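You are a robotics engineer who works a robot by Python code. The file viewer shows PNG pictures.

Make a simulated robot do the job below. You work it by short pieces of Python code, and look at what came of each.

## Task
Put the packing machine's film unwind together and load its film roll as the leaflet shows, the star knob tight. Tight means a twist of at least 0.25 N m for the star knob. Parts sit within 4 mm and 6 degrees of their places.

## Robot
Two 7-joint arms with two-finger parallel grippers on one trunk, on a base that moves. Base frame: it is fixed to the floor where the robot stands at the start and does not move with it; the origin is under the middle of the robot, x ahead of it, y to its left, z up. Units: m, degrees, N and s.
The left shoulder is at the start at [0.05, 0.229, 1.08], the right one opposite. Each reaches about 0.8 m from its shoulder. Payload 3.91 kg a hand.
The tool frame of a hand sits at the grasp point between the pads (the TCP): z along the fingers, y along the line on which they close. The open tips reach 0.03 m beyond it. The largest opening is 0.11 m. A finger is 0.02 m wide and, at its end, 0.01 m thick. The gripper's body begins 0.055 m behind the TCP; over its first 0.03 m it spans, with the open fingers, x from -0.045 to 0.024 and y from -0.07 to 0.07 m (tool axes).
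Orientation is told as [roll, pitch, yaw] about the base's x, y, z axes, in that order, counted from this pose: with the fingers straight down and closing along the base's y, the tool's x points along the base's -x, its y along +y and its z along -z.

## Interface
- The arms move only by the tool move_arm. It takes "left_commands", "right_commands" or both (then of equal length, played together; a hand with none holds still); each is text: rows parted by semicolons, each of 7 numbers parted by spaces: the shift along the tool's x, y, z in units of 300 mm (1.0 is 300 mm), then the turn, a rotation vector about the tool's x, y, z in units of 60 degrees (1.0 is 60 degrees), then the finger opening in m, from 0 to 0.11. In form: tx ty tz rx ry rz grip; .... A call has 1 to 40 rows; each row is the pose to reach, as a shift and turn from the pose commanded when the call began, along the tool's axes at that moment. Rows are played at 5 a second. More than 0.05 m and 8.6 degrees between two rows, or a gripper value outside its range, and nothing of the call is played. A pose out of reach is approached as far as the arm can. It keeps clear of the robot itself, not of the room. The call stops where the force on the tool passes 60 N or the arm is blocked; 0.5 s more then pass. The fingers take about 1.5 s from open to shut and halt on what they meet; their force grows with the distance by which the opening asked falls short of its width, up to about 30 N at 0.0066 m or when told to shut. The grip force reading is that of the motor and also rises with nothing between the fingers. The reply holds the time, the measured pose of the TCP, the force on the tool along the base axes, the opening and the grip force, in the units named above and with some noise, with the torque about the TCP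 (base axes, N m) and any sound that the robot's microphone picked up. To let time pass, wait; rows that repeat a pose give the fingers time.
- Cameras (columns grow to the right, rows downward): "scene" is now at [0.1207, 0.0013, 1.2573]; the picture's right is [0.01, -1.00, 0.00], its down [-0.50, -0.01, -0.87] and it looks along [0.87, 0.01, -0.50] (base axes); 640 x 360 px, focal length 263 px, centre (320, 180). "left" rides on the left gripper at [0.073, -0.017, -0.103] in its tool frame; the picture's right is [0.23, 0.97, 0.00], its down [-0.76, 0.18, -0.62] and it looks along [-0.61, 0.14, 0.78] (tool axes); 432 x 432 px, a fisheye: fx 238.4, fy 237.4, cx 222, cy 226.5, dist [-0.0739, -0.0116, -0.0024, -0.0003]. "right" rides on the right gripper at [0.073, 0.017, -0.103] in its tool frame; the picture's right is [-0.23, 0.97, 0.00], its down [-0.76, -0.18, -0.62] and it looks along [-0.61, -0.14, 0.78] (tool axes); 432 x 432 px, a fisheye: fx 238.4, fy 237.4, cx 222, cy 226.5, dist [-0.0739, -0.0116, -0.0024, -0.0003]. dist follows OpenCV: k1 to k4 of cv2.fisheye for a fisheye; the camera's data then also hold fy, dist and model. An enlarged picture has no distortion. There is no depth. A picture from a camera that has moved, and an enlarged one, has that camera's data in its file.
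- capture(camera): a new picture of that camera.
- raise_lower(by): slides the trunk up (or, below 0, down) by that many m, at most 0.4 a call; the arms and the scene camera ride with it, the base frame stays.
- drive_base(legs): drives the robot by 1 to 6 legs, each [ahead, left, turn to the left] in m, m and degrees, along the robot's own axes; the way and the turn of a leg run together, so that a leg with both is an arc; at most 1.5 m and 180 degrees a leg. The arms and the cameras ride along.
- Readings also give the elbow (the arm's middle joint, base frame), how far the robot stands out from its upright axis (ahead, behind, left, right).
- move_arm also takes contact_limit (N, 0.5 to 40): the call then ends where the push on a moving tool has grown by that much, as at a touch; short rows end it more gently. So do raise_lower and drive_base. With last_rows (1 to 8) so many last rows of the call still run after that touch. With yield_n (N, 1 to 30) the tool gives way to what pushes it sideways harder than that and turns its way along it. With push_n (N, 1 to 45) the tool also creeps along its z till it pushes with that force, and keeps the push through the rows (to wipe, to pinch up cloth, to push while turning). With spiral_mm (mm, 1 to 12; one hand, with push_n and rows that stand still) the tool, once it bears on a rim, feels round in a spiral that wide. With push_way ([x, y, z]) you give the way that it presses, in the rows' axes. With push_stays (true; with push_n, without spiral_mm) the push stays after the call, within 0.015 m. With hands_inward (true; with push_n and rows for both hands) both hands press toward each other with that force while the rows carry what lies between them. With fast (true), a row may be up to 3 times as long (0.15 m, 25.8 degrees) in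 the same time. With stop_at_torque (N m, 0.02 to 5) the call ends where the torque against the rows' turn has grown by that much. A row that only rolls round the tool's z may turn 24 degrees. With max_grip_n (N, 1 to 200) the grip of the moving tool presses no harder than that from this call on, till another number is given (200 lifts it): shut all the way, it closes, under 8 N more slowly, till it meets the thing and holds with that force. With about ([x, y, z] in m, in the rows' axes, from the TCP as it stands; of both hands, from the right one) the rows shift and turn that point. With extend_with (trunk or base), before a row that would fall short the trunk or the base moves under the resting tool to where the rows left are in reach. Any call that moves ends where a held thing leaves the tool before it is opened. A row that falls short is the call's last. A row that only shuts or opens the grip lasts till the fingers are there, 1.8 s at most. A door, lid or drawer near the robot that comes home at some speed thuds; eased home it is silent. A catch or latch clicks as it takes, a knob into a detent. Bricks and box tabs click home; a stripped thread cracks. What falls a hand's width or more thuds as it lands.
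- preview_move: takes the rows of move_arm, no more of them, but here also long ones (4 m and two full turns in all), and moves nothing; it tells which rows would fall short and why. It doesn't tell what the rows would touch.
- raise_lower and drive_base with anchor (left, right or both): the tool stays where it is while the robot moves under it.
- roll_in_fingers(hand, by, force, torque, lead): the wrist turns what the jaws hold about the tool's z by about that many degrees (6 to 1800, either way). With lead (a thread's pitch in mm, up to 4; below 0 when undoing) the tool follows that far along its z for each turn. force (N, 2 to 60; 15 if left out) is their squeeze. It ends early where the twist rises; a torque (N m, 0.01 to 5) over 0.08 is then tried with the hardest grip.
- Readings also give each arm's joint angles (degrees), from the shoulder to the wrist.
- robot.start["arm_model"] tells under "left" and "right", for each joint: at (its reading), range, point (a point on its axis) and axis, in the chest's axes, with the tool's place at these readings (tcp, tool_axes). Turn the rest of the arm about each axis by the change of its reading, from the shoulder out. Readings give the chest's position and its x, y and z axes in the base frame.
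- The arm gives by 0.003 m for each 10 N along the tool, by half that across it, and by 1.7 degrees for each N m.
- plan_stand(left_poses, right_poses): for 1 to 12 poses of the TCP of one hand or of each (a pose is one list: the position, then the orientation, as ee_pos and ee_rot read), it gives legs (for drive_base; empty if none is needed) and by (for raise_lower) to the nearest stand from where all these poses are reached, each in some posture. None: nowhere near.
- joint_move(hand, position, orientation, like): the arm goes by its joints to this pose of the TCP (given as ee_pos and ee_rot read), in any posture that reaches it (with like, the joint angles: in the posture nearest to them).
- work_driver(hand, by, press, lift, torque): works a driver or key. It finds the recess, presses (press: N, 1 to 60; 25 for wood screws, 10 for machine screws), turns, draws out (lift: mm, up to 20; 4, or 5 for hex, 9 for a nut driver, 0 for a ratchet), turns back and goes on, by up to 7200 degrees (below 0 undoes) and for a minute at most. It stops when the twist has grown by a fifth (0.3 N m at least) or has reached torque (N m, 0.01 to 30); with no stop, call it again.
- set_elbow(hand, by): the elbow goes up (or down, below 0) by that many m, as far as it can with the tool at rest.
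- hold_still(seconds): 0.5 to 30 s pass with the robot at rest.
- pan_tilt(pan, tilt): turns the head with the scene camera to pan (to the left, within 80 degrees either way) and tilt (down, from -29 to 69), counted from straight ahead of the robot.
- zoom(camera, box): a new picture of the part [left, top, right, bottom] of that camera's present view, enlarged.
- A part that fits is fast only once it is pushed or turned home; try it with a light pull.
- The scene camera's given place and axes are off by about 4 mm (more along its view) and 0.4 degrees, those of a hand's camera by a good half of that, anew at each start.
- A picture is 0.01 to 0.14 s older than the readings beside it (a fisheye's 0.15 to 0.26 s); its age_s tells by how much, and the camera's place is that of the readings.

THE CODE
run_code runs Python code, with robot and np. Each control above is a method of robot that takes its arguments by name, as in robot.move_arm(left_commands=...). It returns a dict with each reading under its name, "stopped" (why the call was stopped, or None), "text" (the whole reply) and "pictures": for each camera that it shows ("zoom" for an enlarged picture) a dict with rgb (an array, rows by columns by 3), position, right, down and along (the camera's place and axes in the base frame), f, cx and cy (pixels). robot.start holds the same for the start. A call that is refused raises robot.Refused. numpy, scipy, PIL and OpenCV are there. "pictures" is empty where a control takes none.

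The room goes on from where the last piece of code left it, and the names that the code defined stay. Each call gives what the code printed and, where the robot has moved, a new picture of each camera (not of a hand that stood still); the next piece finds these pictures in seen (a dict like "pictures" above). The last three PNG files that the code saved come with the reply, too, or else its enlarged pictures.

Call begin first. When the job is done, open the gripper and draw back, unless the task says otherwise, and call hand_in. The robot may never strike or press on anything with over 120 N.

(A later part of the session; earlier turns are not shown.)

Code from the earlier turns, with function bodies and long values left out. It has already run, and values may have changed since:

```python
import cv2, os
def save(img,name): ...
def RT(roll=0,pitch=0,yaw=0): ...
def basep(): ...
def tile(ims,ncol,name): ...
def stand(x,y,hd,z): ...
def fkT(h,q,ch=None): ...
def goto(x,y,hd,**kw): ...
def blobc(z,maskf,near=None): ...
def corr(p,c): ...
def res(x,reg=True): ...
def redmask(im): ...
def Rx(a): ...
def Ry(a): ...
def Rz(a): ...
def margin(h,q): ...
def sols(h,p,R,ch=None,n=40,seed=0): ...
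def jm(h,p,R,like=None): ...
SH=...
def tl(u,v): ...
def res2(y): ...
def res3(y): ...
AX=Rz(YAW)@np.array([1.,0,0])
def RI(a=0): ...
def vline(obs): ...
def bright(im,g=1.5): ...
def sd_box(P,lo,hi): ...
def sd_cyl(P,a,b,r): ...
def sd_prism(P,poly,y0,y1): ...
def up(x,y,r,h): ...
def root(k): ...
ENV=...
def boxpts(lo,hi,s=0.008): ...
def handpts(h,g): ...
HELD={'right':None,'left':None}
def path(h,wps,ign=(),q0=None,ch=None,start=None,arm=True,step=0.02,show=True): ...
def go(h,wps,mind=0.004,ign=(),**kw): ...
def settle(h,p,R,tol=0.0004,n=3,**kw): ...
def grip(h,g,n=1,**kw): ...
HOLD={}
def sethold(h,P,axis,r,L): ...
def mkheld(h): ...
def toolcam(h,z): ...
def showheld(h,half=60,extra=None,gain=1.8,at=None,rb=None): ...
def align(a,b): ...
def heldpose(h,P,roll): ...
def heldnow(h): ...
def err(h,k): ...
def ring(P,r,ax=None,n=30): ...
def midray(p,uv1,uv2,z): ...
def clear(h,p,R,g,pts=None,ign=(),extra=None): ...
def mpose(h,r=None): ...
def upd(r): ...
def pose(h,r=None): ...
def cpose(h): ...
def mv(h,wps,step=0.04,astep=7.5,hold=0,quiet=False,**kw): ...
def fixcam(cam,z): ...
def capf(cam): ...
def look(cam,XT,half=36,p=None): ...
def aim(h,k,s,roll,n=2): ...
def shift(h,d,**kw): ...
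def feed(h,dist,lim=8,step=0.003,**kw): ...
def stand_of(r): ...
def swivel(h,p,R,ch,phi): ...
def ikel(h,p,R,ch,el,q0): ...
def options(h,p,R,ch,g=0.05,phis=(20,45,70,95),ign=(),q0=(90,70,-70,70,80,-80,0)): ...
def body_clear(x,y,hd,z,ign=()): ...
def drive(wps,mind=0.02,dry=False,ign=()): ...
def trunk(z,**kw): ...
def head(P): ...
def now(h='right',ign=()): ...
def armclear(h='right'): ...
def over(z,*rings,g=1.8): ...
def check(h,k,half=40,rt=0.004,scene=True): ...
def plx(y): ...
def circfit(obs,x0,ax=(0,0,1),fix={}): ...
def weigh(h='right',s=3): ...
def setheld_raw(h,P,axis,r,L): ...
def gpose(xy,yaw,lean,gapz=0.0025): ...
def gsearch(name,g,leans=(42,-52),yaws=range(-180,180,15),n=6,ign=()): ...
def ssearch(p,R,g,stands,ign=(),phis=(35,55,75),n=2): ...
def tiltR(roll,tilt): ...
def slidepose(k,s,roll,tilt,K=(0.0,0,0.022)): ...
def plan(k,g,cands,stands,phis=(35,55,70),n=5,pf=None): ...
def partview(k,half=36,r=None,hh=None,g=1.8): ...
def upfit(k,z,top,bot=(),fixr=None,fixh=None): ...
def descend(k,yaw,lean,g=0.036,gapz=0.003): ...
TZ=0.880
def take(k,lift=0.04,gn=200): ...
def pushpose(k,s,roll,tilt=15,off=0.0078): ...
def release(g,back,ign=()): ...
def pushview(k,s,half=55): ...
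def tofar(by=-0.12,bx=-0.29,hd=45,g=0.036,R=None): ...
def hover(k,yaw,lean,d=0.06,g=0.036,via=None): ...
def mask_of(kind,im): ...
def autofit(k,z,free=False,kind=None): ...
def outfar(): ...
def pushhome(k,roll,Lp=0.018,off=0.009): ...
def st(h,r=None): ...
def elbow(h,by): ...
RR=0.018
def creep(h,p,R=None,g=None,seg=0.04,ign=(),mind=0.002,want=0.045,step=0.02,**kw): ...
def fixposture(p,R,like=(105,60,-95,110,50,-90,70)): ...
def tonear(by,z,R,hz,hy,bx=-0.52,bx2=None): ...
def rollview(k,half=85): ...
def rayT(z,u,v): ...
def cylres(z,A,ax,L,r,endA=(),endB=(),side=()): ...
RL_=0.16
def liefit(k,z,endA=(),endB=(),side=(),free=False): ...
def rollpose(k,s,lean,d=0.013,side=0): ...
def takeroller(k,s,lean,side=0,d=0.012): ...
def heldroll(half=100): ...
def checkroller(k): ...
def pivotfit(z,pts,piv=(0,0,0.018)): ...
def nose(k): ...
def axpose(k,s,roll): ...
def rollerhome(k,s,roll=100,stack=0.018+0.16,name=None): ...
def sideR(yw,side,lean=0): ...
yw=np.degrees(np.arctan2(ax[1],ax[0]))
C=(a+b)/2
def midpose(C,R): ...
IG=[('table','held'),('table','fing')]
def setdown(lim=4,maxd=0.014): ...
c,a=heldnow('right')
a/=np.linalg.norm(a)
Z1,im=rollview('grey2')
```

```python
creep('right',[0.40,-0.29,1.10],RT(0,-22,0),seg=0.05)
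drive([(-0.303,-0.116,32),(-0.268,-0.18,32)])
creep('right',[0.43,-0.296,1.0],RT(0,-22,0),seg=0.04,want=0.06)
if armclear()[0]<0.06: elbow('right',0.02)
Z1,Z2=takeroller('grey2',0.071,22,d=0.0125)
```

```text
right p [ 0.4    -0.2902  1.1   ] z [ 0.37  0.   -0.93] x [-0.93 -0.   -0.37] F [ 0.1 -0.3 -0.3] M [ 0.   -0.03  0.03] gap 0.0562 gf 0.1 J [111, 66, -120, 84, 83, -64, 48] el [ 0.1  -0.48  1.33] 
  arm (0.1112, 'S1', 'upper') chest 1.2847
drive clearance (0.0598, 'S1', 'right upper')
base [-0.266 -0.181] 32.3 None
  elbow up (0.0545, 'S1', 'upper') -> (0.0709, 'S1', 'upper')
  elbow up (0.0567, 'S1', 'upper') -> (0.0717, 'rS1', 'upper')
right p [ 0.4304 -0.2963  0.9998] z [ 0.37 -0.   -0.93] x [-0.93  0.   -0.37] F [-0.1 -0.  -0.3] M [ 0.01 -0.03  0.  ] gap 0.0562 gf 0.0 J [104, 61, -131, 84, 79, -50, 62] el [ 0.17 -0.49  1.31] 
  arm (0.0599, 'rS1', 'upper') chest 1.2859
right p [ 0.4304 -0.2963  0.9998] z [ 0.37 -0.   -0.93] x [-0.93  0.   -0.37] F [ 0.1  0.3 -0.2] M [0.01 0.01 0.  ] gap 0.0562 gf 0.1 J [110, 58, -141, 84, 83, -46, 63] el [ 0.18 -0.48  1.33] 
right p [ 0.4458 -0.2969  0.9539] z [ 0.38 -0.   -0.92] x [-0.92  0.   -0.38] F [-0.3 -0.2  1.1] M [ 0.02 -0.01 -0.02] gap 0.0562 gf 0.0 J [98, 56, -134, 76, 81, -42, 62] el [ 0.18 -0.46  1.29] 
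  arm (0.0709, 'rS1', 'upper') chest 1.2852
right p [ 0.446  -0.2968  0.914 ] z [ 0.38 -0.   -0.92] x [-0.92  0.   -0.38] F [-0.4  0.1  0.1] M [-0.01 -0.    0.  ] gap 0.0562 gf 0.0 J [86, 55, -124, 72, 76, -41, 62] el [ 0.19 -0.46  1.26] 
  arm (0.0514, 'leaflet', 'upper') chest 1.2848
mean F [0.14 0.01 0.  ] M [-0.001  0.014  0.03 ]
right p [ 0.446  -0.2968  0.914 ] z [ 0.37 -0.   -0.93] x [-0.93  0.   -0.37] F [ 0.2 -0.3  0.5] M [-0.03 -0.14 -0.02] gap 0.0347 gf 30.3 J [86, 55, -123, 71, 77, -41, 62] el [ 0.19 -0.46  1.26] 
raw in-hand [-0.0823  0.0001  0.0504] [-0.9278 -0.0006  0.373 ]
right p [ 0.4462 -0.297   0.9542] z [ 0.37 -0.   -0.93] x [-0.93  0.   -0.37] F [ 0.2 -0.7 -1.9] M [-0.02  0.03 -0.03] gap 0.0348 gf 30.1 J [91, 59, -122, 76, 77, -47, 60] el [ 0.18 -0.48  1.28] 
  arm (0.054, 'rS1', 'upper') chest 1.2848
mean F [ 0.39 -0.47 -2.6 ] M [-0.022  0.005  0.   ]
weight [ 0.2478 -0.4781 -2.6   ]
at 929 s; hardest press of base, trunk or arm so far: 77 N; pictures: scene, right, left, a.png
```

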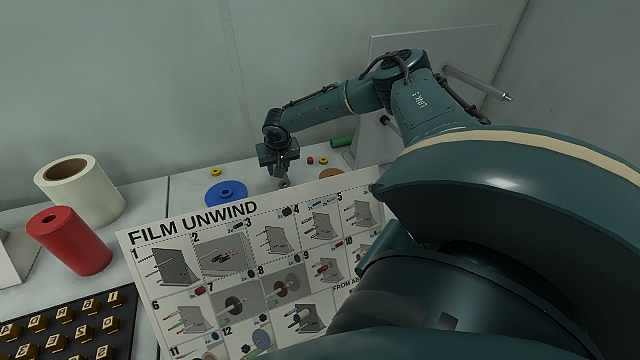

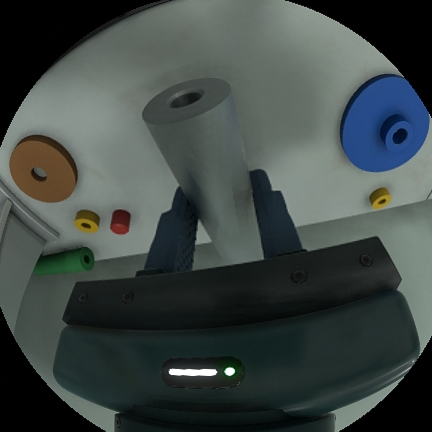

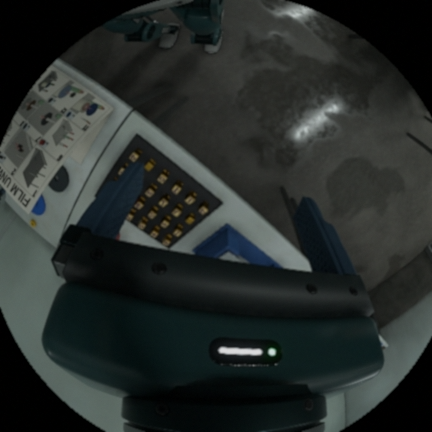

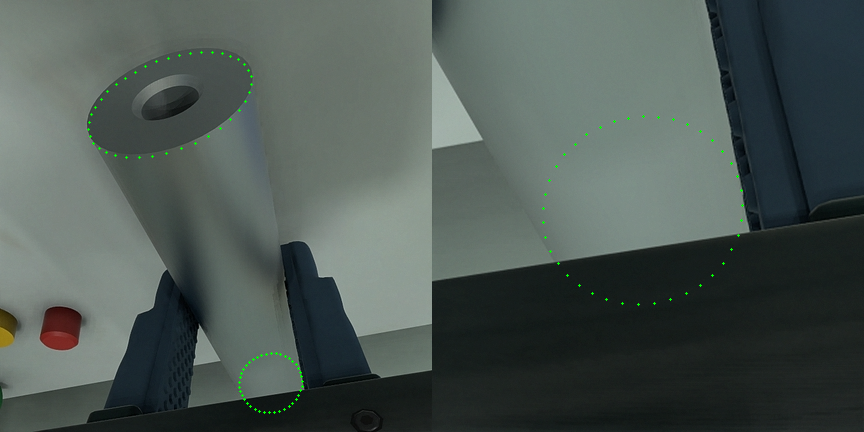

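```python
Zref=Z2;Zref1=Z1
creep('right',[0.42,-0.25,1.10],seg=0.05,want=0.05,step=0.02)
creep('right',[0.36,-0.18,1.245],RT(0,-22,10),seg=0.06,want=0.05,step=0.02)
drive([(-0.54,-0.18,None),(-0.54,-0.18,0)])
p1,R1_=heldpose('right',SH['S3']-AX*0.06,180)
(x,y),hd=basep()
go('right',[([x+0.52,y-0.26,1.245],R1_)],step=0.025,astep=5,quiet=True)
drive([(-0.54,-0.46,0)]);trunk(1.2)
go('right',[([0.0,p1[1],p1[2]+0.02],R1_)],step=0.025,quiet=True)
drive([(-0.47,-0.46,0)]);head(SH['S3']-AX*0.05)
go('right',[heldpose('right',SH['S3']-AX*0.02,180)],step=0.02,hold=2)
aim('right','S3',-0.008,180,n=1)
def rollcheck(k):
    c,a=heldnow('right');H=HOLD['right'];p,R=pose('right')
    zs=look('scene',SH[k]-AX*0.05,36)
    i1=over(zs,np.vstack([ring(c,RR,a),ring(c-a*RL_,RR,a)]),ring(SH[k],0.004),g=1.3)[:,104:536]
    z,im=showheld('right',100,at=p+R@(H['c']-H['a']*0.11),gain=1.4)
    z2=look('right',p+R@H['c'],40);g=cv2.createCLAHE(5,(4,4)).apply(cv2.cvtColor(z2['rgb'],cv2.COLOR_RGB2GRAY))
    zz=dict(z2);zz['rgb']=np.dstack([g]*3)
    tile([cv2.resize(i1,None,fx=1.2,fy=1.2,interpolation=cv2.INTER_CUBIC)[:,43:475],im,over(zz,ring(c,RR,a),g=1.1)],3,'a.png');return zs,z,z2
zs,z1,z2=rollcheck('S3')
```

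```text
right p [ 0.4171 -0.2479  1.1008] z [ 0.37 -0.   -0.93] x [-0.93  0.   -0.37] F [-0.1 -0.3 -2. ] M [-0.    0.03  0.04] gap 0.0348 gf 29.9 J [107, 61, -116, 90, 78, -69, 64] el [ 0.17 -0.49  1.32] 
  arm (0.0685, 'rS1', 'upper') chest 1.2848
right p [ 0.3601 -0.1801  1.245 ] z [ 0.37  0.07 -0.93] x [-0.91 -0.17 -0.38] F [-0.1 -0.1 -2.4] M [0.   0.04 0.03] gap 0.0348 gf 29.9 J [121, 55, -108, 94, 89, -85, 59] el [ 0.17 -0.47  1.38] 
  arm (0.1193, 'rS1', 'upper') chest 1.2848
drive clearance (0.0604, 'leaflet', 'right held')
base [-0.538 -0.179] -0.5 None
drive clearance (0.0983, 'leaflet', 'right held')
base [-0.539 -0.462] -0.5 None
chest z 1.2027 None
drive clearance (0.0416, 'S3', 'right held')
base [-0.473 -0.464] -0.6 None
right p [ 0.0958 -0.7433  1.0263] z [ 0.37  0.   -0.93] x [-0.93 -0.01 -0.37] F [ 0.6  0.7 -3. ] M [0.01 0.07 0.04] gap 0.0348 gf 29.4 J [104, 50, -110, 92, 84, -64, 43] el [-0.22 -0.92  1.25] 
  S3: depth -8.3 mm, to plate 210.2; lateral y,z [-0.3  0.2] angle y,z [ 0.05 -0.1 ]
at 952 s; hardest press of base, trunk or arm so far: 77 N; pictures: scene, right, left, a.png
```

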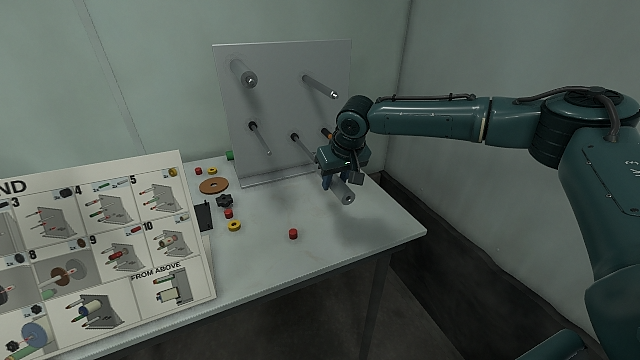

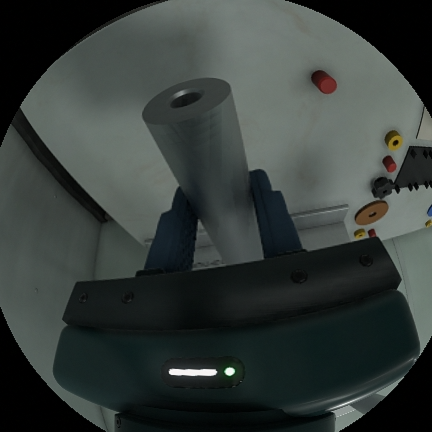

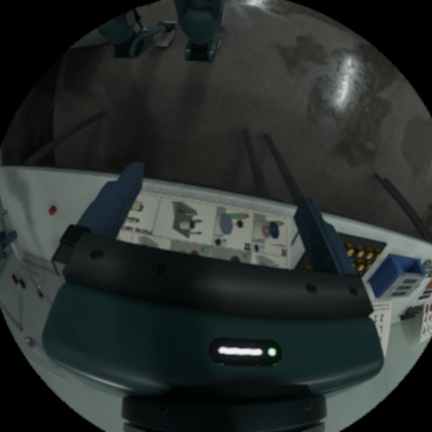

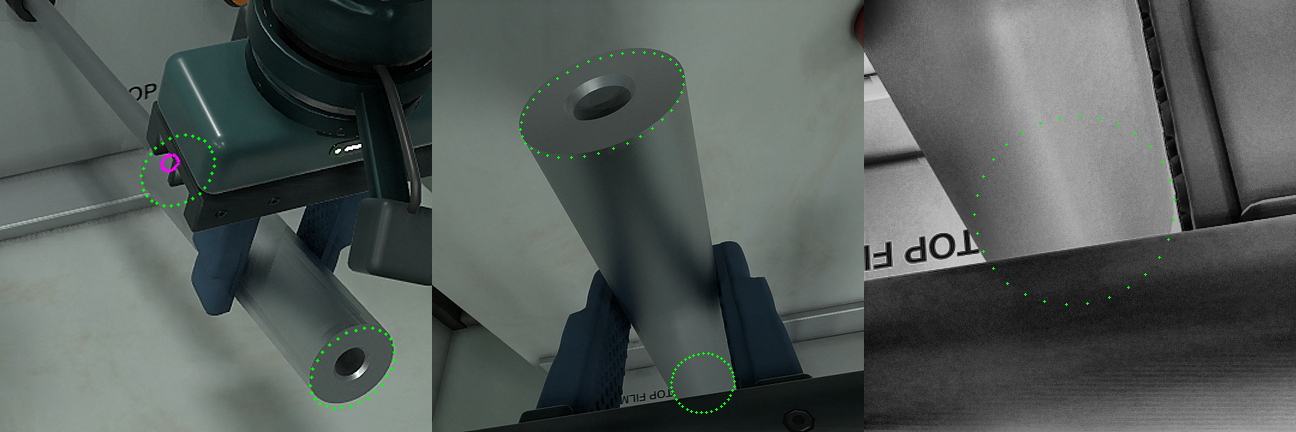

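```python
feed('right',0.03,8,0.002);s,_=err('right','S3')
assert s>0.015
p,R=cpose('right');path('right',[(p+AX*0.07,R)],ign=[('S3','held'),('S3','fing')])
feed('right',0.07,12,0.004);s,_=err('right','S3')
assert s>0.08
rollerhome('S3',s,roll=100)
```

```text
right p [ 0.1365 -0.7429  1.0265] z [ 0.37  0.   -0.93] x [-0.93 -0.01 -0.37] F [ 0.3  0.4 -2.7] M [ 0.02  0.07 -0.02] gap 0.0348 gf 29.5 J [101, 44, -108, 80, 87, -64, 37] el [-0.19 -0.89  1.24] 
  S3: depth 21.2 mm, to plate 180.7; lateral y,z [-0.6 -0. ] angle y,z [-0.09 -0.1 ]
path 4 [(0.0131, ('SP', 'wrist'), 3), (0.0206, ('SP', 'body'), 3), (0.0265, ('SP', 'fore'), 3)] ikerr 0 margin 40 q [  96.3   30.4 -104.4   53.5   92.6  -64.    23. ]
right p [ 0.207  -0.7425  1.0267] z [ 0.37  0.   -0.93] x [-0.93 -0.01 -0.37] F [-0.5  1.7 -2.8] M [0.04 0.07 0.02] gap 0.0348 gf 29.7 J [96, 30, -104, 53, 92, -64, 23] el [-0.15 -0.83  1.23] 
  S3: depth 91.6 mm, to plate 110.3; lateral y,z [-0.9  0.2] angle y,z [-0.05 -0.1 ]
right p [ 0.207  -0.7425  1.0267] z [ 0.37  0.   -0.93] x [-0.93 -0.01 -0.37] F [ 0.1  0.9 -0.8] M [ 0.   -0.01 -0.01] gap 0.0597 gf 0.0 J [96, 30, -104, 53, 92, -64, 22] el [-0.15 -0.83  1.23] 
path 6 [(0.0474, ('table', 'body'), 0), (0.0611, ('S3', 'body'), 5), (0.0615, ('cap1', 'body'), 4)] ikerr 0 margin 25 q [  85.4   43.1 -119.4   83.4  -32.5  -49.8   55. ]
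right p [ 0.2047 -0.7411  1.009 ] z [1.   0.01 0.  ] x [ 0.01 -0.99 -0.17] F [-3.9  0.1  1.5] M [0.03 0.03 0.04] gap 0.0178 gf 0.1 J [86, 43, -120, 83, -32, -50, 56] el [-0.19 -0.89  1.17] stopped in row 16 (right hand): the force on the tool changed by as much as was asked; the commanded pose now 
tips to plate 0.17769462370649794
at 979 s; hardest press of base, trunk or arm so far: 77 N; pictures: scene, right, a.png
```

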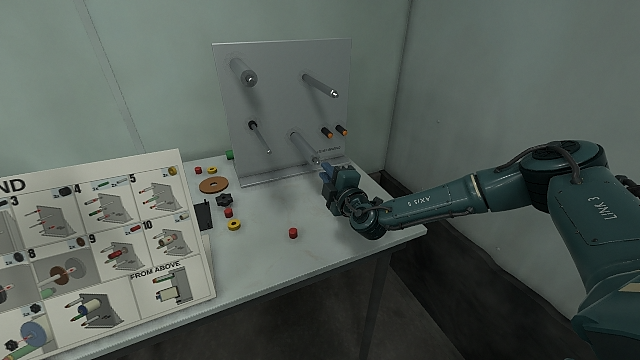

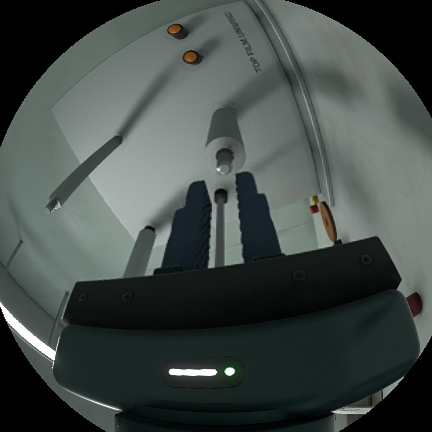

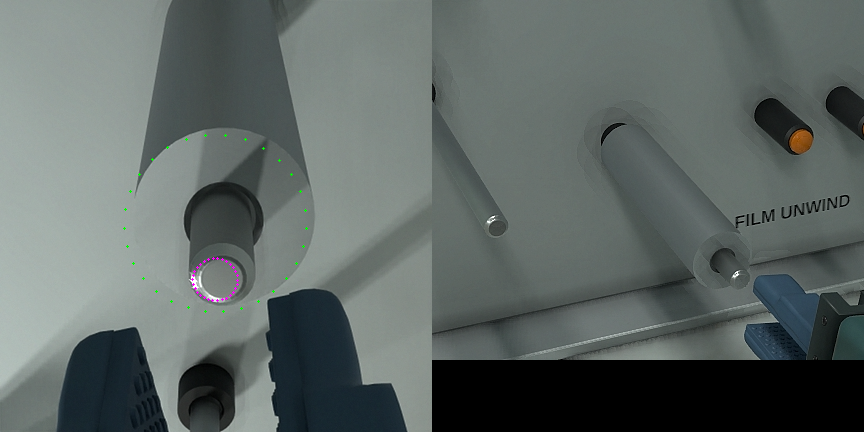

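```python
def greenpose(camright,side,lean,s=0.016,g=0.043):
    e=ENV['green'];a=np.array(e[1]);b=np.array(e[2]);ax=(b-a)/np.linalg.norm(b-a);yw=np.degrees(np.arctan2(ax[1],ax[0]))
    R=sideR(yw,side,lean)
    if camright: R=R@Rz(180)
    p=a+ax*s-R[:,2]*0.03
    low=min((p+R@np.array([x,y,0.03]))[2] for x in (-0.01,0.01) for y in (-g/2-0.009,g/2+0.009))
    d=(low-TZ-0.0015)/-R[2,2]
    return p+R[:,2]*d,R,d
res_=[]
for cr in (0,1):
  for side,lean in ((20,0),(20,10),(25,10),(25,0),(20,20),(28,10)):
    p,R,d=greenpose(cr,side,lean);c=clear('right',p,R,0.043,None,('green','table'))[0]
    best=None
    for s in [(-0.258,-0.26,55),(-0.258,-0.31,55),(-0.252,-0.33,62)]:
        for o in options('right',p,R,stand(*s,1.283),0.043,(25,45),('green',),q0=(70,80,-110,40,100,-35,-40 if cr else 130)):
            if o[2]>5 and (best is None or o[3][0]>best[2][3][0]): best=(0,s,o)
    print(cr,side,lean,'d',round(d,4),c,None if best is None else (best[1],best[2][0],best[2][1].tolist(),best[2][3]))
```

```text
0 20 0 d 0.0065 (-0.0045, 'gusset', 'body') ((-0.258, -0.26, 55), 45, [37, 78, -85, 24, 137, -44, 76], (-0.0288, 'plate', 'fore'))
0 20 10 d 0.0048 (-0.0073, 'gusset', 'body') ((-0.258, -0.26, 55), 45, [50, 81, -98, 34, 115, -40, 98], (-0.0045, 'plate', 'fore'))
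0 25 10 d 0.0023 (-0.0071, 'gusset', 'body') ((-0.258, -0.26, 55), 45, [45, 85, -93, 44, 106, -33, 109], (-0.0114, 'plate', 'fore'))
0 25 0 d 0.004 (-0.0113, 'gusset', 'wrist') ((-0.258, -0.26, 55), 45, [20, 84, -67, 37, 132, -34, 81], (-0.0421, 'plate', 'fore'))
0 20 20 d 0.0032 (0.0074, 'gusset', 'body') ((-0.258, -0.26, 55), 45, [59, 79, -108, 37, 97, -43, 116], (0.0243, 'plate', 'fore'))
0 28 10 d 0.0007 (-0.0073, 'gusset', 'body') ((-0.258, -0.26, 55), 45, [33, 87, -81, 49, 100, -29, 116], (-0.0134, 'plate', 'fore'))
1 20 0 d 0.0065 (-0.0049, 'gusset', 'body') ((-0.258, -0.26, 55), 45, [37, 78, -85, 24, 137, -44, -104], (-0.0289, 'plate', 'fore'))
1 20 10 d 0.0048 (0.0091, 'gusset', 'body') ((-0.258, -0.26, 55), 45, [50, 81, -98, 34, 115, -40, -82], (-0.0045, 'plate', 'fore'))
1 25 10 d 0.0023 (-0.0025, 'gusset', 'cam') ((-0.258, -0.26, 55), 45, [45, 85, -93, 45, 106, -33, -71], (-0.0114, 'plate', 'fore'))
1 25 0 d 0.004 (-0.0113, 'gusset', 'wrist') ((-0.258, -0.26, 55), 45, [19, 84, -67, 38, 132, -34, -98], (-0.0421, 'plate', 'fore'))
1 20 20 d 0.0032 (0.0119, 'gusset', 'cam') ((-0.258, -0.26, 55), 45, [59, 79, -108, 37, 97, -43, -64], (0.0244, 'plate', 'fore'))
1 28 10 d 0.0007 (-0.0069, 'gusset', 'cam') ((-0.258, -0.26, 55), 45, [33, 87, -81, 49, 99, -29, -64], (-0.0134, 'plate', 'fore'))
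at 979 s; hardest press of base, trunk or arm so far: 77 N; pictures: none, as the robot has not moved
```

```python
for cr in (0,1):
  for side,lean in ((18,25),(20,25),(20,30),(16,30)):
    p,R,d=greenpose(cr,side,lean,0.014);c=clear('right',p,R,0.043,None,('green','table'))[0]
    L_=[]
    for s in [(-0.258,-0.24,55),(-0.258,-0.29,55),(-0.252,-0.30,62)]:
        for o in options('right',p,R,stand(*s,1.283),0.043,(30,45,60),('green',),q0=(70,80,-110,40,100,-35,-40 if cr else 130)):
            if o[2]>5: L_.append((o[3][0],s,o[0],o[1].tolist(),o[3][1]))
    L_.sort(reverse=True);print(cr,side,lean,'d',round(d,4),c,L_[:1])
```

```text
0 18 25 d 0.0035 (0.0174, 'gusset', 'body') [(0.0418, (-0.258, -0.29, 55), 30, [78, 70, -140, 36, 107, -45, 122], 'plate')]
0 20 25 d 0.0025 (0.017, 'foot', 'fing') [(0.042, (-0.258, -0.24, 55), 30, [71, 75, -134, 34, 107, -41, 118], 'leaflet')]
0 20 30 d 0.0017 (0.0179, 'foot', 'fing') [(0.0445, (-0.258, -0.29, 55), 30, [78, 69, -141, 38, 98, -47, 132], 'leaflet')]
0 16 30 d 0.0039 (0.0189, 'foot', 'fing') [(0.0483, (-0.252, -0.3, 62), 30, [72, 78, -134, 39, 100, -48, 127], 'leaflet')]
1 18 25 d 0.0035 (0.0171, 'gusset', 'cam') [(0.0419, (-0.258, -0.29, 55), 30, [78, 70, -140, 36, 107, -45, -58], 'plate')]
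1 20 25 d 0.0025 (0.0121, 'gusset', 'cam') [(0.0421, (-0.258, -0.24, 55), 30, [71, 75, -134, 35, 107, -41, -62], 'leaflet')]
1 20 30 d 0.0017 (0.0123, 'gusset', 'cam') [(0.0446, (-0.258, -0.29, 55), 30, [78, 69, -141, 38, 98, -47, -48], 'leaflet')]
1 16 30 d 0.0039 (0.0187, 'wall', 'body') [(0.0484, (-0.252, -0.3, 62), 30, [72, 78, -134, 39, 100, -48, -53], 'leaflet')]
at 979 s; hardest press of base, trunk or arm so far: 77 N; pictures: none, as the robot has not moved
```

```python
tofar(-0.2,-0.30,g=0.043)
pg,Rg,d=greenpose(0,17,28,0.014);print(pg,d)
creep('right',[0.46,-0.10,1.18],sideR(-45,15,25),0.043,seg=0.07,want=0.06)
drive([(-0.30,-0.2,57),(-0.258,-0.275,57)]);head([0.5,-0.45,0.95])
creep('right',[0.555,-0.25,1.06],Rg,seg=0.05,want=0.055)
creep('right',[0.56,-0.42,1.0],Rg,seg=0.03,want=0.05)
upd(robot.hold_still(seconds=0.5))
Z1,im=rollview('green',75);save(im,'a.png')
```

```text
drive clearance (0.0491, 'table', 'right body')
base [-0.501 -0.457] -0.4 None
chest z 1.2826 None
drive clearance (0.0804, 'leaflet', 'right fing')
base [-0.498 -0.2  ] 44.3 None
drive clearance (0.0822, 'leaflet', 'right fing')
base [-0.301 -0.199] 45.2 None
right p [ 0.3042 -0.0627  1.26  ] z [ 0.7   0.13 -0.7 ] x [-0.69 -0.13 -0.71] F [-0.9  0.4  0.3] M [-0.01  0.01  0.05] gap 0.0429 gf 0.1 J [116, 57, -102, 110, 62, -92, 84] el [ 0.19 -0.38  1.36] 
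clear now [(0.1003, 'leaflet', 'cam'), (0.1309, 'lg1', 'cam'), (0.132, 'leaflet', 'upper')]
[ 0.5677 -0.5272  0.9202] 0.003663198808002959
right p [ 0.4604 -0.1004  1.1792] z [ 0.46 -0.13 -0.88] x [-0.56  0.72 -0.4 ] F [-0.4  1.2  0.4] M [ 0.01  0.02 -0.04] gap 0.0429 gf 0.1 J [101, 47, -98, 62, 69, -86, 108] el [ 0.21 -0.33  1.32] 
  arm (0.105, 'leaflet', 'upper') chest 1.2848
drive clearance (0.0968, 'leaflet', 'right upper')
base [-0.258 -0.278] 56.3 None
right p [ 0.555  -0.25    1.0598] z [ 0.26 -0.47 -0.84] x [ 0.12  0.89 -0.45] F [-0.9  0.1 -0.6] M [-0.02 -0.04  0.  ] gap 0.0429 gf 0.1 J [87, 57, -101, 42, 67, -88, 138] el [ 0.27 -0.34  1.27] 
  arm (0.0642, 'leaflet', 'upper') chest 1.2841
right p [ 0.56   -0.4199  1.    ] z [ 0.27 -0.47 -0.84] x [ 0.12  0.88 -0.45] F [ 1.2 -0.5 -0.5] M [-0.    0.01  0.05] gap 0.0429 gf 0.0 J [80, 78, -105, 54, 69, -73, 135] el [ 0.26 -0.46  1.26] 
  arm (0.057, 'rS1', 'upper') chest 1.2817
at 1017 s; hardest press of base, trunk or arm so far: 77 N; pictures: scene, right, left, a.png
```

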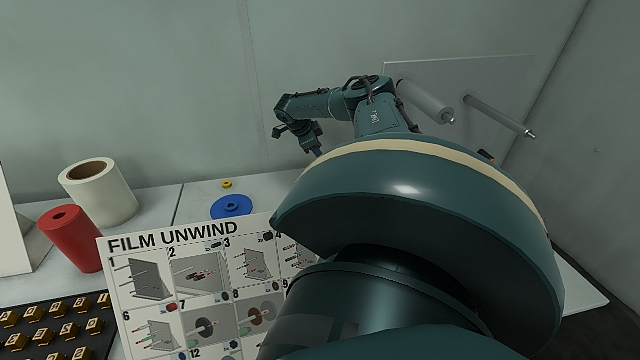

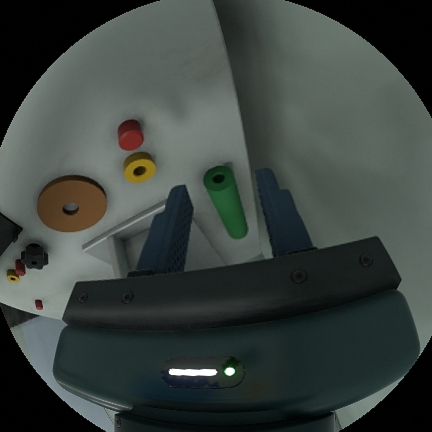

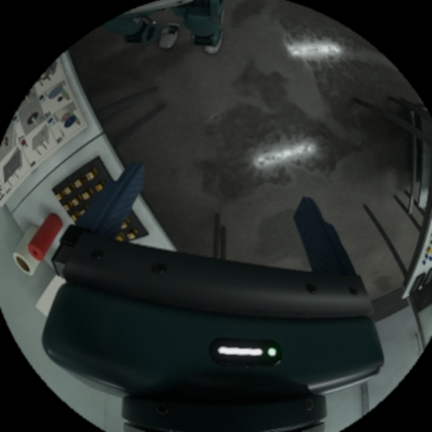

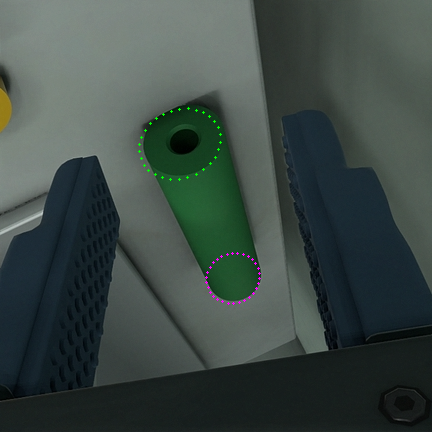

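```python
liefit('green',Z1,[(143,148),(223,135),(178,177)],[(235,301)],[(206,280),(261,272)])
pg,Rg,d=greenpose(0,17,28,0.014);print(pg,d)
elbow('right',0.02)
creep('right',pg-Rg[:,2]*0.045,Rg,seg=0.02,want=0.045)
upd(robot.hold_still(seconds=0.5))
e=ENV['green'];a=np.array(e[1]);b=np.array(e[2]);ax=(b-a)/np.linalg.norm(b-a)
Z1=look('right',a+ax*0.03,60);save(over(Z1,ring(a,RR,ax),ring(b,RR,ax),g=1.6),'a.png');now(ign=('green','table'))
```

```text
green [ 0.5762 -0.525   0.898 ] yaw -89.1 0.15999999037182516 0.01799990959877671 [-0.3 -0.2  0.1 -0.3  0.  -0.1]
[ 0.5694 -0.5267  0.9202] 0.0036630917441016248
right p [ 0.56   -0.4199  1.    ] z [ 0.27 -0.47 -0.84] x [ 0.12  0.88 -0.45] F [-0.1 -0.  -0.1] M [ 0.03 -0.03 -0.03] gap 0.0429 gf 0.1 J [96, 76, -130, 53, 78, -68, 136] el [ 0.26 -0.44  1.28] 
  elbow up (0.0441, 'rS1', 'upper') -> (0.0486, 'rS1', 'upper')
right p [ 0.5574 -0.5053  0.9582] z [ 0.26 -0.47 -0.84] x [ 0.12  0.88 -0.45] F [-0.2  0.6 -0.7] M [ 0.02 -0.03  0.01] gap 0.0429 gf 0.0 J [85, 80, -130, 48, 84, -56, 130] el [ 0.25 -0.47  1.27] 
  arm (0.0455, 'rS1', 'upper') chest 1.286
clear now [(0.0334, 'wall', 'body'), (0.0403, 'foot', 'fing'), (0.0422, 'gusset', 'fing')]
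at 1022 s; hardest press of base, trunk or arm so far: 77 N; pictures: scene, right, a.png
```

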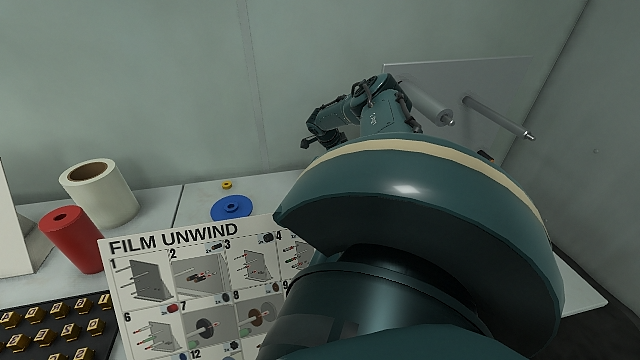

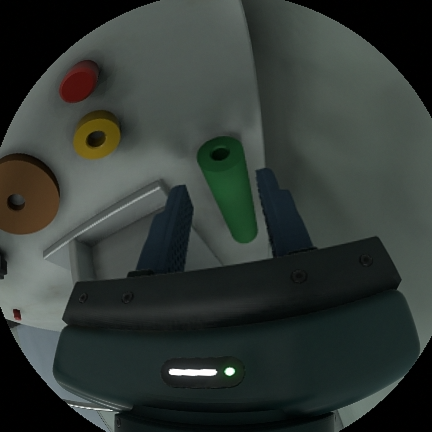

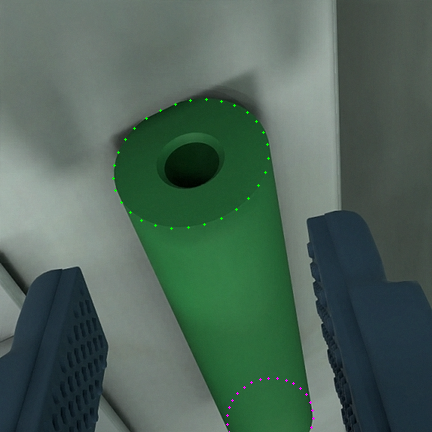

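```python
creep('right',pg,Rg,seg=0.016,want=0.04,step=0.006,ign=('green',),mind=0.0,contact_limit=8)
now(ign=('green','table'))
grip('right',0.0,max_grip_n=200)
sethold('right',b,ax,RR,RL_);ENV.pop('green')
p,R=cpose('right')
mv('right',[(p-ax*0.03+[0,0,0.001],R)],step=0.003,contact_limit=10)
upd(robot.hold_still(seconds=0.5))
Z1,Z2=heldroll()
```

```text
right p [ 0.5694 -0.5268  0.9203] z [ 0.26 -0.47 -0.85] x [ 0.12  0.89 -0.45] F [0.  0.9 0.6] M [ 0.02 -0.01 -0.03] gap 0.0429 gf 0.1 J [65, 72, -122, 30, 101, -49, 120] el [ 0.25 -0.44  1.23] 
  arm (0.0345, 'leaflet', 'upper') chest 1.2853
clear now [(0.0193, 'foot', 'fing'), (0.0213, 'wall', 'body'), (0.0228, 'gusset', 'body')]
right p [ 0.5694 -0.5268  0.9203] z [ 0.26 -0.47 -0.85] x [ 0.12  0.89 -0.45] F [0.5 0.2 0.3] M [-0.02 -0.01  0.01] gap 0.0351 gf 30.3 J [65, 71, -122, 30, 101, -49, 120] el [ 0.25 -0.44  1.23] 
raw in-hand [-0.1288  0.0001  0.0948] [-0.883  -0.0001  0.4694]
right p [ 0.5689 -0.4966  0.9213] z [ 0.27 -0.46 -0.85] x [ 0.12  0.89 -0.45] F [ 0.2  0.6 -1.4] M [ 0.1   0.02 -0.05] gap 0.0351 gf 29.5 J [68, 71, -123, 33, 96, -52, 124] el [ 0.26 -0.43  1.23]
at 1029 s; hardest press of base, trunk or arm so far: 77 N; pictures: scene, right, a.png
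```

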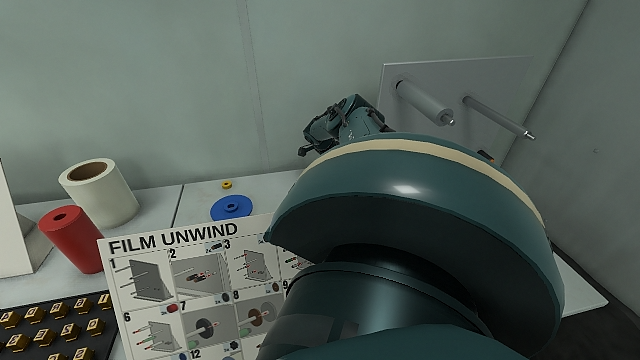

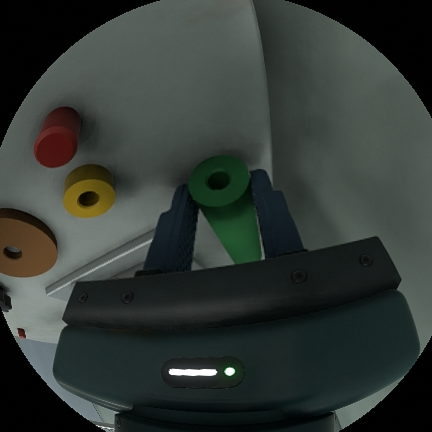

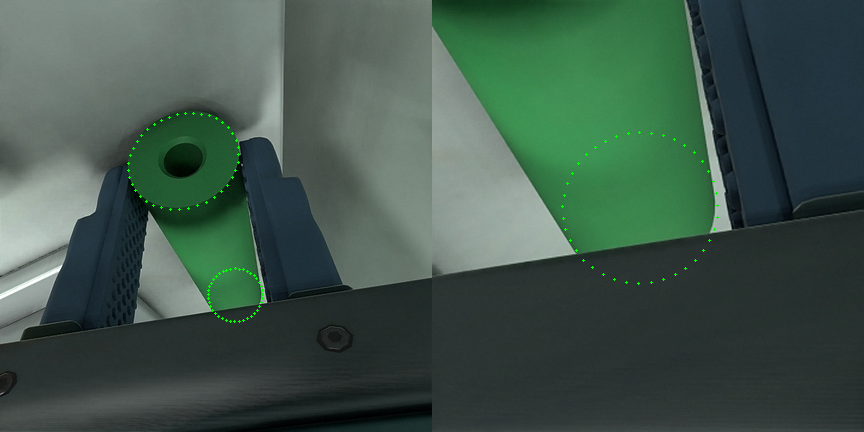

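```python
p,R=cpose('right')
creep('right',p+[-0.008,0.255,0],R,seg=0.04,step=0.005,ign=IG,mind=-0.003,want=0.04,contact_limit=12)
c,a=heldnow('right');print(c,a)
grip('right',0.046);HELD['right']=None
a=np.array([a[0],a[1],0]);a/=np.linalg.norm(a);c[2]=TZ+RR
ENV['green']=('cyl',c-a*RL_,c,RR)
p,R=cpose('right')
creep('right',p+[-0.01,0,0.045],R,seg=0.025,ign=IG+[('green','fing')],step=0.01)
yw=np.degrees(np.arctan2(a[1],a[0]));Rg=sideR(yw,20);C=c-a*0.08
creep('right',C-Rg[:,2]*0.085,Rg,seg=0.03)
upd(robot.hold_still(seconds=0.5))
Z1,im=rollview('green',100);save(im,'a.png')
```

```text
elbow up (0.0391, 'leaflet', 'upper') -> (0.0411, 'leaflet', 'upper')
  elbow up (0.0365, 'leaflet', 'upper') -> (0.0408, 'leaflet', 'upper')
  elbow up (0.0345, 'leaflet', 'upper') -> (0.0367, 'leaflet', 'upper')
  elbow up (0.0308, 'leaflet', 'upper') -> (0.0345, 'leaflet', 'upper')
  elbow up (0.0233, 'leaflet', 'upper') -> (0.0279, 'leaflet', 'upper')
  elbow up (0.0107, 'leaflet', 'upper') -> (0.0106, 'leaflet', 'upper')
path 2 [(-0.0022, ('leaflet', 'upper'), 1), (0.0244, ('cap3', 'held'), 0), (0.0296, ('wall', 'body'), 0)] ikerr 0.009 margin 6 q [  69.6   36.8 -128.9    7.5  104.8  -66.3  130. ]
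Traceback (most recent call last):
  File "code125", line 3, in <module>
    creep('right',p+[-0.008,0.255,0],R,seg=0.04,step=0.005,ign=IG,mind=-0.003,want=0.04,contact_limit=12)
    ~~~~~^^^^^^^^^^^^^^^^^^^^^^^^^^^^^^^^^^^^^^^^^^^^^^^^^^^^^^^^^^^^^^^^^^^^^^^^^^^^^^^^^^^^^^^^^^^^^^^^
  File "code96", line 7, in creep
    r=go(h,w,mind=mind,ign=ign,quiet=True,step=step,hold=2 if i==n else 0,**kw)
  File "code31", line 79, in go
    path(h,wps,ign);raise Exception('path not clear')
                    ^^^^^^^^^^^^^^^^^^^^^^^^^^^^^^^^^
Exception: path not clear
at 1048 s; hardest press of base, trunk or arm so far: 77 N; pictures: scene, right
```

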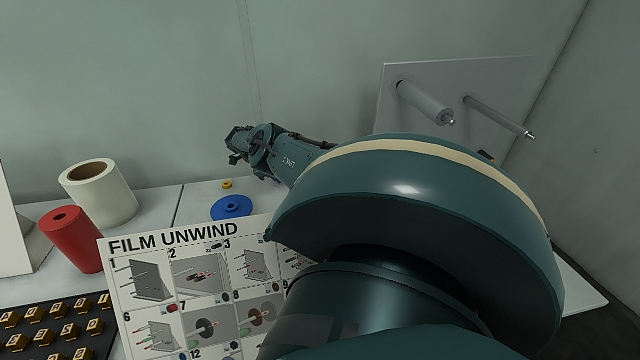

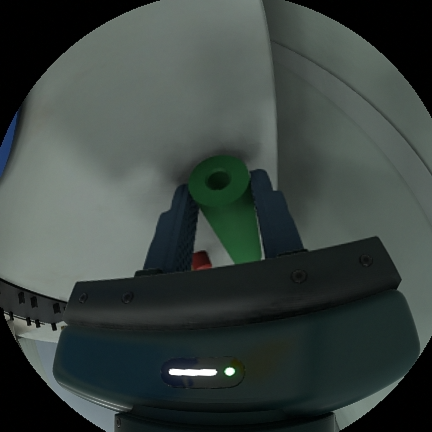

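```python
st('right');c,a=heldnow('right');print(c,a)
grip('right',0.046);HELD['right']=None
a=np.array([a[0],a[1],0]);a/=np.linalg.norm(a);c[2]=TZ+RR
ENV['green']=('cyl',c-a*RL_,c,RR)
p,R=cpose('right')
creep('right',p+[-0.012,0,0.045],R,seg=0.025,ign=IG+[('green','fing')],step=0.01)
yw=np.degrees(np.arctan2(a[1],a[0]));Rg=sideR(yw,20);C=c-a*0.08
creep('right',C-Rg[:,2]*0.08,Rg,seg=0.03)
upd(robot.hold_still(seconds=0.5))
Z1,im=rollview('green',110);save(im,'a.png')
```

```text
right p [ 0.5617 -0.2779  0.9214] z [ 0.27 -0.47 -0.84] x [ 0.12  0.88 -0.45] F [-0.5  0.5 -1.7] M [0.17 0.04 0.06] gap 0.0351 gf 29.8 J [71, 42, -130, 14, 104, -65, 131] el [ 0.25 -0.28  1.19] 
[ 0.5711 -0.4361  0.8993] [ 0.0161 -0.9999  0.001 ]
right p [ 0.5617 -0.2779  0.9214] z [ 0.27 -0.47 -0.84] x [ 0.12  0.88 -0.45] F [ 0.2 -0.1  0.4] M [0.01 0.02 0.01] gap 0.0452 gf 0.0 J [71, 42, -130, 13, 104, -65, 131] el [ 0.25 -0.28  1.2 ] 
  elbow up (0.0386, 'leaflet', 'upper') -> (0.0409, 'leaflet', 'upper')
right p [ 0.5498 -0.2778  0.9663] z [ 0.27 -0.47 -0.84] x [ 0.12  0.88 -0.45] F [-0.9  0.2 -0.4] M [0.03 0.04 0.03] gap 0.0452 gf 0.1 J [90, 52, -140, 40, 97, -67, 143] el [ 0.26 -0.32  1.26] 
  arm (0.0564, 'leaflet', 'upper') chest 1.2782
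right p [ 0.5425 -0.3562  0.9736] z [ 0.35  0.   -0.94] x [-0.02  1.   -0.  ] F [-0.6  0.5 -0.6] M [0.03 0.02 0.02] gap 0.0452 gf 0.0 J [104, 86, -129, 67, 87, -51, 131] el [ 0.24 -0.5   1.26] 
  arm (0.016, 'rS1', 'upper') chest 1.2674
at 1056 s; hardest press of base, trunk or arm so far: 77 N; pictures: scene, right, a.png
```

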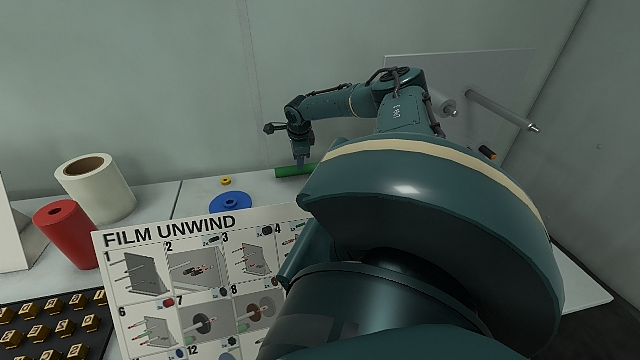

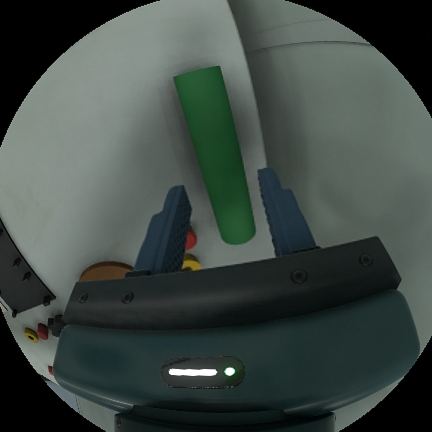

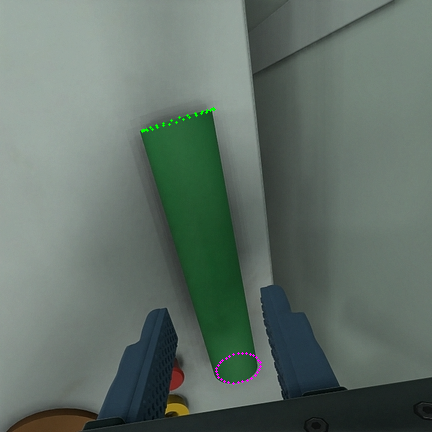

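```python
liefit('green',Z1,[(178,119)],[(236,384)],[(141,131),(213,110),(213,372),(260,364)])
trunk(1.283)
drive([(-0.262,-0.19,None),(-0.262,-0.19,52)],mind=0.012)
e=ENV['green'];a=np.array(e[1]);b=np.array(e[2]);ax=(b-a)/np.linalg.norm(b-a);yw=np.degrees(np.arctan2(ax[1],ax[0]))
Rg=sideR(yw,20);C=(a+b)/2;pg=C+Rg[:,2]*(0.005-0.03)
creep('right',pg-Rg[:,2]*0.05,Rg,0.044,seg=0.025,want=0.05)
if armclear()[0]<0.05: elbow('right',0.02);print(armclear())
creep('right',pg,Rg,0.044,seg=0.017,want=0.04,step=0.008,ign=('green',),mind=0.0005,contact_limit=10)
upd(robot.hold_still(seconds=0.5))
Z1,im=rollview('green',110);save(im,'a.png')
```

```text
green [ 0.5681 -0.2767  0.898 ] yaw -89.4 0.16000003491660533 0.01800032654681291 [ 0.2  0.5 -0.1 -0.1  1.1  1.3]
chest z 1.2807 None
drive clearance (0.0416, 'rS1', 'right upper')
base [-0.263 -0.187] 52.5 None
right p [ 0.5433 -0.3571  0.969 ] z [ 0.34 -0.   -0.94] x [-0.01  1.   -0.  ] F [-0.6  0.   0.4] M [-0.01  0.01  0.02] gap 0.0445 gf 0.0 J [98, 85, -130, 58, 98, -45, 117] el [ 0.22 -0.44  1.27] 
  arm (0.0635, 'leaflet', 'upper') chest 1.2799
right p [ 0.5605 -0.3566  0.9213] z [ 0.35 -0.   -0.94] x [-0.01  1.   -0.  ] F [ 0.4 -0.2 -0.3] M [ 0.02 -0.04  0.  ] gap 0.0445 gf 0.1 J [81, 75, -128, 45, 118, -38, 107] el [ 0.24 -0.39  1.25] 
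  arm (0.0454, 'leaflet', 'upper') chest 1.2756
at 1065 s; hardest press of base, trunk or arm so far: 77 N; pictures: scene, right, left, a.png
```

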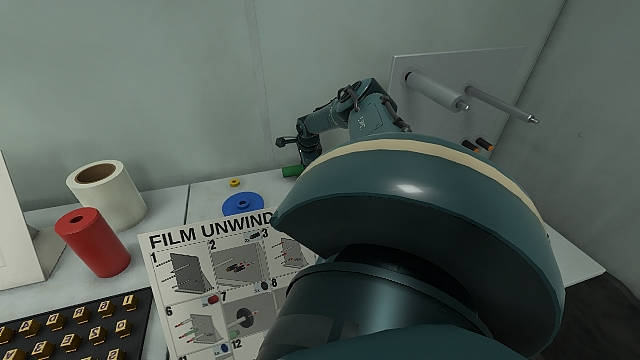

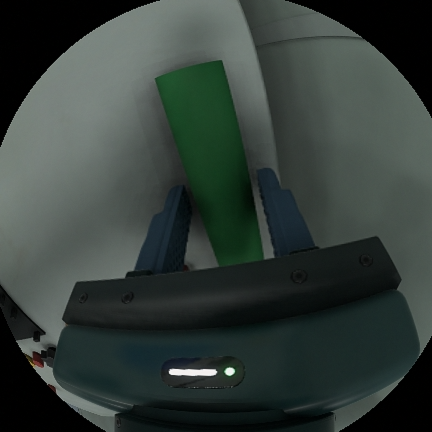

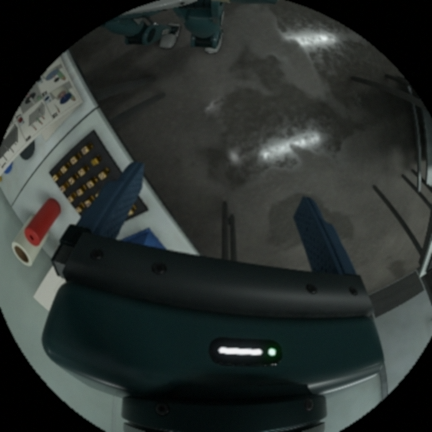

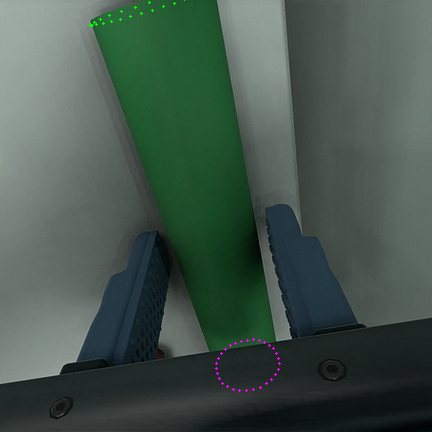

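```python
grip('right',0.0,max_grip_n=200)
sethold('right',b,ax,RR,RL_);ENV.pop('green')
p,R=cpose('right')
creep('right',p+[0,0,0.008],ign=IG,step=0.004,mind=-0.003)
creep('right',*midpose([0.555,-0.295,TZ+RR+0.008],R),ign=IG,step=0.01,seg=0.035,want=0.04)
creep('right',*midpose([0.48,-0.295,TZ+RR+0.008],sideR(yw,7)),ign=IG,step=0.01,seg=0.03,want=0.04)
creep('right',*midpose([0.47,-0.295,TZ+RR+0.008],sideR(0,0)),ign=IG,step=0.01,seg=0.03,astep=4,want=0.04)
setdown();c,a=heldnow('right');print(c,a)
grip('right',0.056);HELD['right']=None
a=np.array([a[0],a[1],0]);a/=np.linalg.norm(a);c[2]=TZ+RR
ENV['green']=('cyl',c-a*RL_,c,RR)
creep('right',[0.47,-0.29,0.98],seg=0.04,ign=IG,want=0.04)
creep('right',[0.47,-0.15,1.10],RT(0,-5,10),seg=0.05,want=0.04)
trunk(1.283)
drive([(-0.28,-0.18,None),(-0.28,-0.18,32),(-0.268,-0.18,32)])
creep('right',[0.43,-0.295,0.99],RT(0,-26,0),seg=0.04,want=0.055)
upd(robot.hold_still(seconds=0.5))
Z1,im=rollview('green');save(im,'a.png')
```

```text
right p [ 0.5605 -0.3566  0.9213] z [ 0.34  0.01 -0.94] x [-0.02  1.    0.  ] F [ 0.8 -0.3  0.1] M [-0.16 -0.01  0.06] gap 0.0356 gf 29.8 J [80, 75, -127, 44, 119, -38, 105] el [ 0.24 -0.4   1.25] 
raw in-hand [-0.0802 -0.0004  0.0245] [-1.     -0.0055 -0.0038]
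right p [ 0.5604 -0.3565  0.9293] z [ 0.34  0.01 -0.94] x [-0.02  1.    0.01] F [ 0.5 -0.5 -3.1] M [-0.01  0.02 -0.01] gap 0.0356 gf 29.8 J [82, 77, -125, 46, 115, -40, 107] el [ 0.24 -0.4   1.25] 
  arm (0.0469, 'leaflet', 'upper') chest 1.274
right p [ 0.5467 -0.2949  0.9292] z [ 0.34 -0.   -0.94] x [-0.01  1.   -0.  ] F [-0.1 -0.4 -2.3] M [-0.02  0.03  0.  ] gap 0.0356 gf 30.0 J [88, 75, -127, 55, 101, -41, 124] el [ 0.24 -0.39  1.26] 
  arm (0.0513, 'leaflet', 'upper') chest 1.274
right p [ 0.477  -0.2949  0.9306] z [ 0.12  0.   -0.99] x [-0.01  1.    0.  ] F [ 0.  -0.1 -2.2] M [-0.03  0.01 -0.02] gap 0.0356 gf 30.3 J [92, 82, -125, 68, 99, -54, 126] el [ 0.23 -0.43  1.27] 
  arm (0.0557, 'leaflet', 'upper') chest 1.274
right p [ 0.4697 -0.2952  0.9311] z [-0.  0. -1.] x [-1.   -0.01  0.  ] F [-0.  -0.9 -2.3] M [ 0.   -0.03  0.  ] gap 0.0356 gf 29.9 J [85, 79, -118, 62, 106, -61, 30] el [ 0.23 -0.41  1.26] 
  arm (0.0542, 'leaflet', 'upper') chest 1.2772
right p [ 0.4689 -0.2945  0.923 ] z [-0.  0. -1.] x [-1.   -0.01  0.  ] F [-0.4  0.6 -0.5] M [ 0.04 -0.12  0.  ] gap 0.0356 gf 29.4 J [83, 79, -118, 61, 107, -60, 30] el [ 0.23 -0.41  1.26] stopped in row 12 (right hand): the force on the tool changed by as much as was asked; the commanded pose now 
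[ 0.5491 -0.294   0.8983] [1.     0.0052 0.0021]
right p [ 0.4689 -0.2945  0.9231] z [-0.  0. -1.] x [-1.   -0.01  0.  ] F [ 0.2 -0.3  0.2] M [ 0.01  0.02 -0.01] gap 0.0561 gf 0.0 J [83, 79, -118, 61, 107, -60, 30] el [ 0.23 -0.41  1.26] 
right p [ 0.4698 -0.2906  0.98  ] z [-0.  0. -1.] x [-1.   -0.01  0.  ] F [ 0.5 -0.2 -0.3] M [-0.01 -0.04  0.01] gap 0.0561 gf 0.0 J [91, 83, -113, 66, 100, -70, 33] el [ 0.23 -0.43  1.27] 
  arm (0.0602, 'leaflet', 'upper') chest 1.2772
right p [ 0.4699 -0.1499  1.1   ] z [ 0.08  0.01 -1.  ] x [-0.98 -0.17 -0.09] F [ 0.6 -0.4  0. ] M [-0.01  0.01  0.  ] gap 0.0561 gf 0.2 J [104, 71, -107, 69, 92, -84, 40] el [ 0.25 -0.37  1.3 ] 
  arm (0.0797, 'leaflet', 'upper') chest 1.2768
chest z 1.2803 None
drive clearance (0.0404, 'S1', 'right upper')
base [-0.268 -0.18 ] 32.2 None
  elbow up (0.0362, 'S1', 'upper') -> (0.0495, 'S1', 'upper')
  elbow up (0.0459, 'S1', 'upper') -> (0.0537, 'S1', 'upper')
  elbow up (0.0493, 'S1', 'upper') -> (0.0603, 'S1', 'upper')
right p [ 0.4297 -0.2948  0.9898] z [ 0.44  0.   -0.9 ] x [-0.9   0.   -0.44] F [-0.1  0.7  0.5] M [ 0.   -0.03  0.01] gap 0.0561 gf 0.0 J [102, 62, -130, 87, 70, -48, 69] el [ 0.17 -0.49  1.3 ] 
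  arm (0.0568, 'S1', 'upper') chest 1.286
at 1099 s; hardest press of base, trunk or arm so far: 77 N; pictures: scene, right, left, a.png
```

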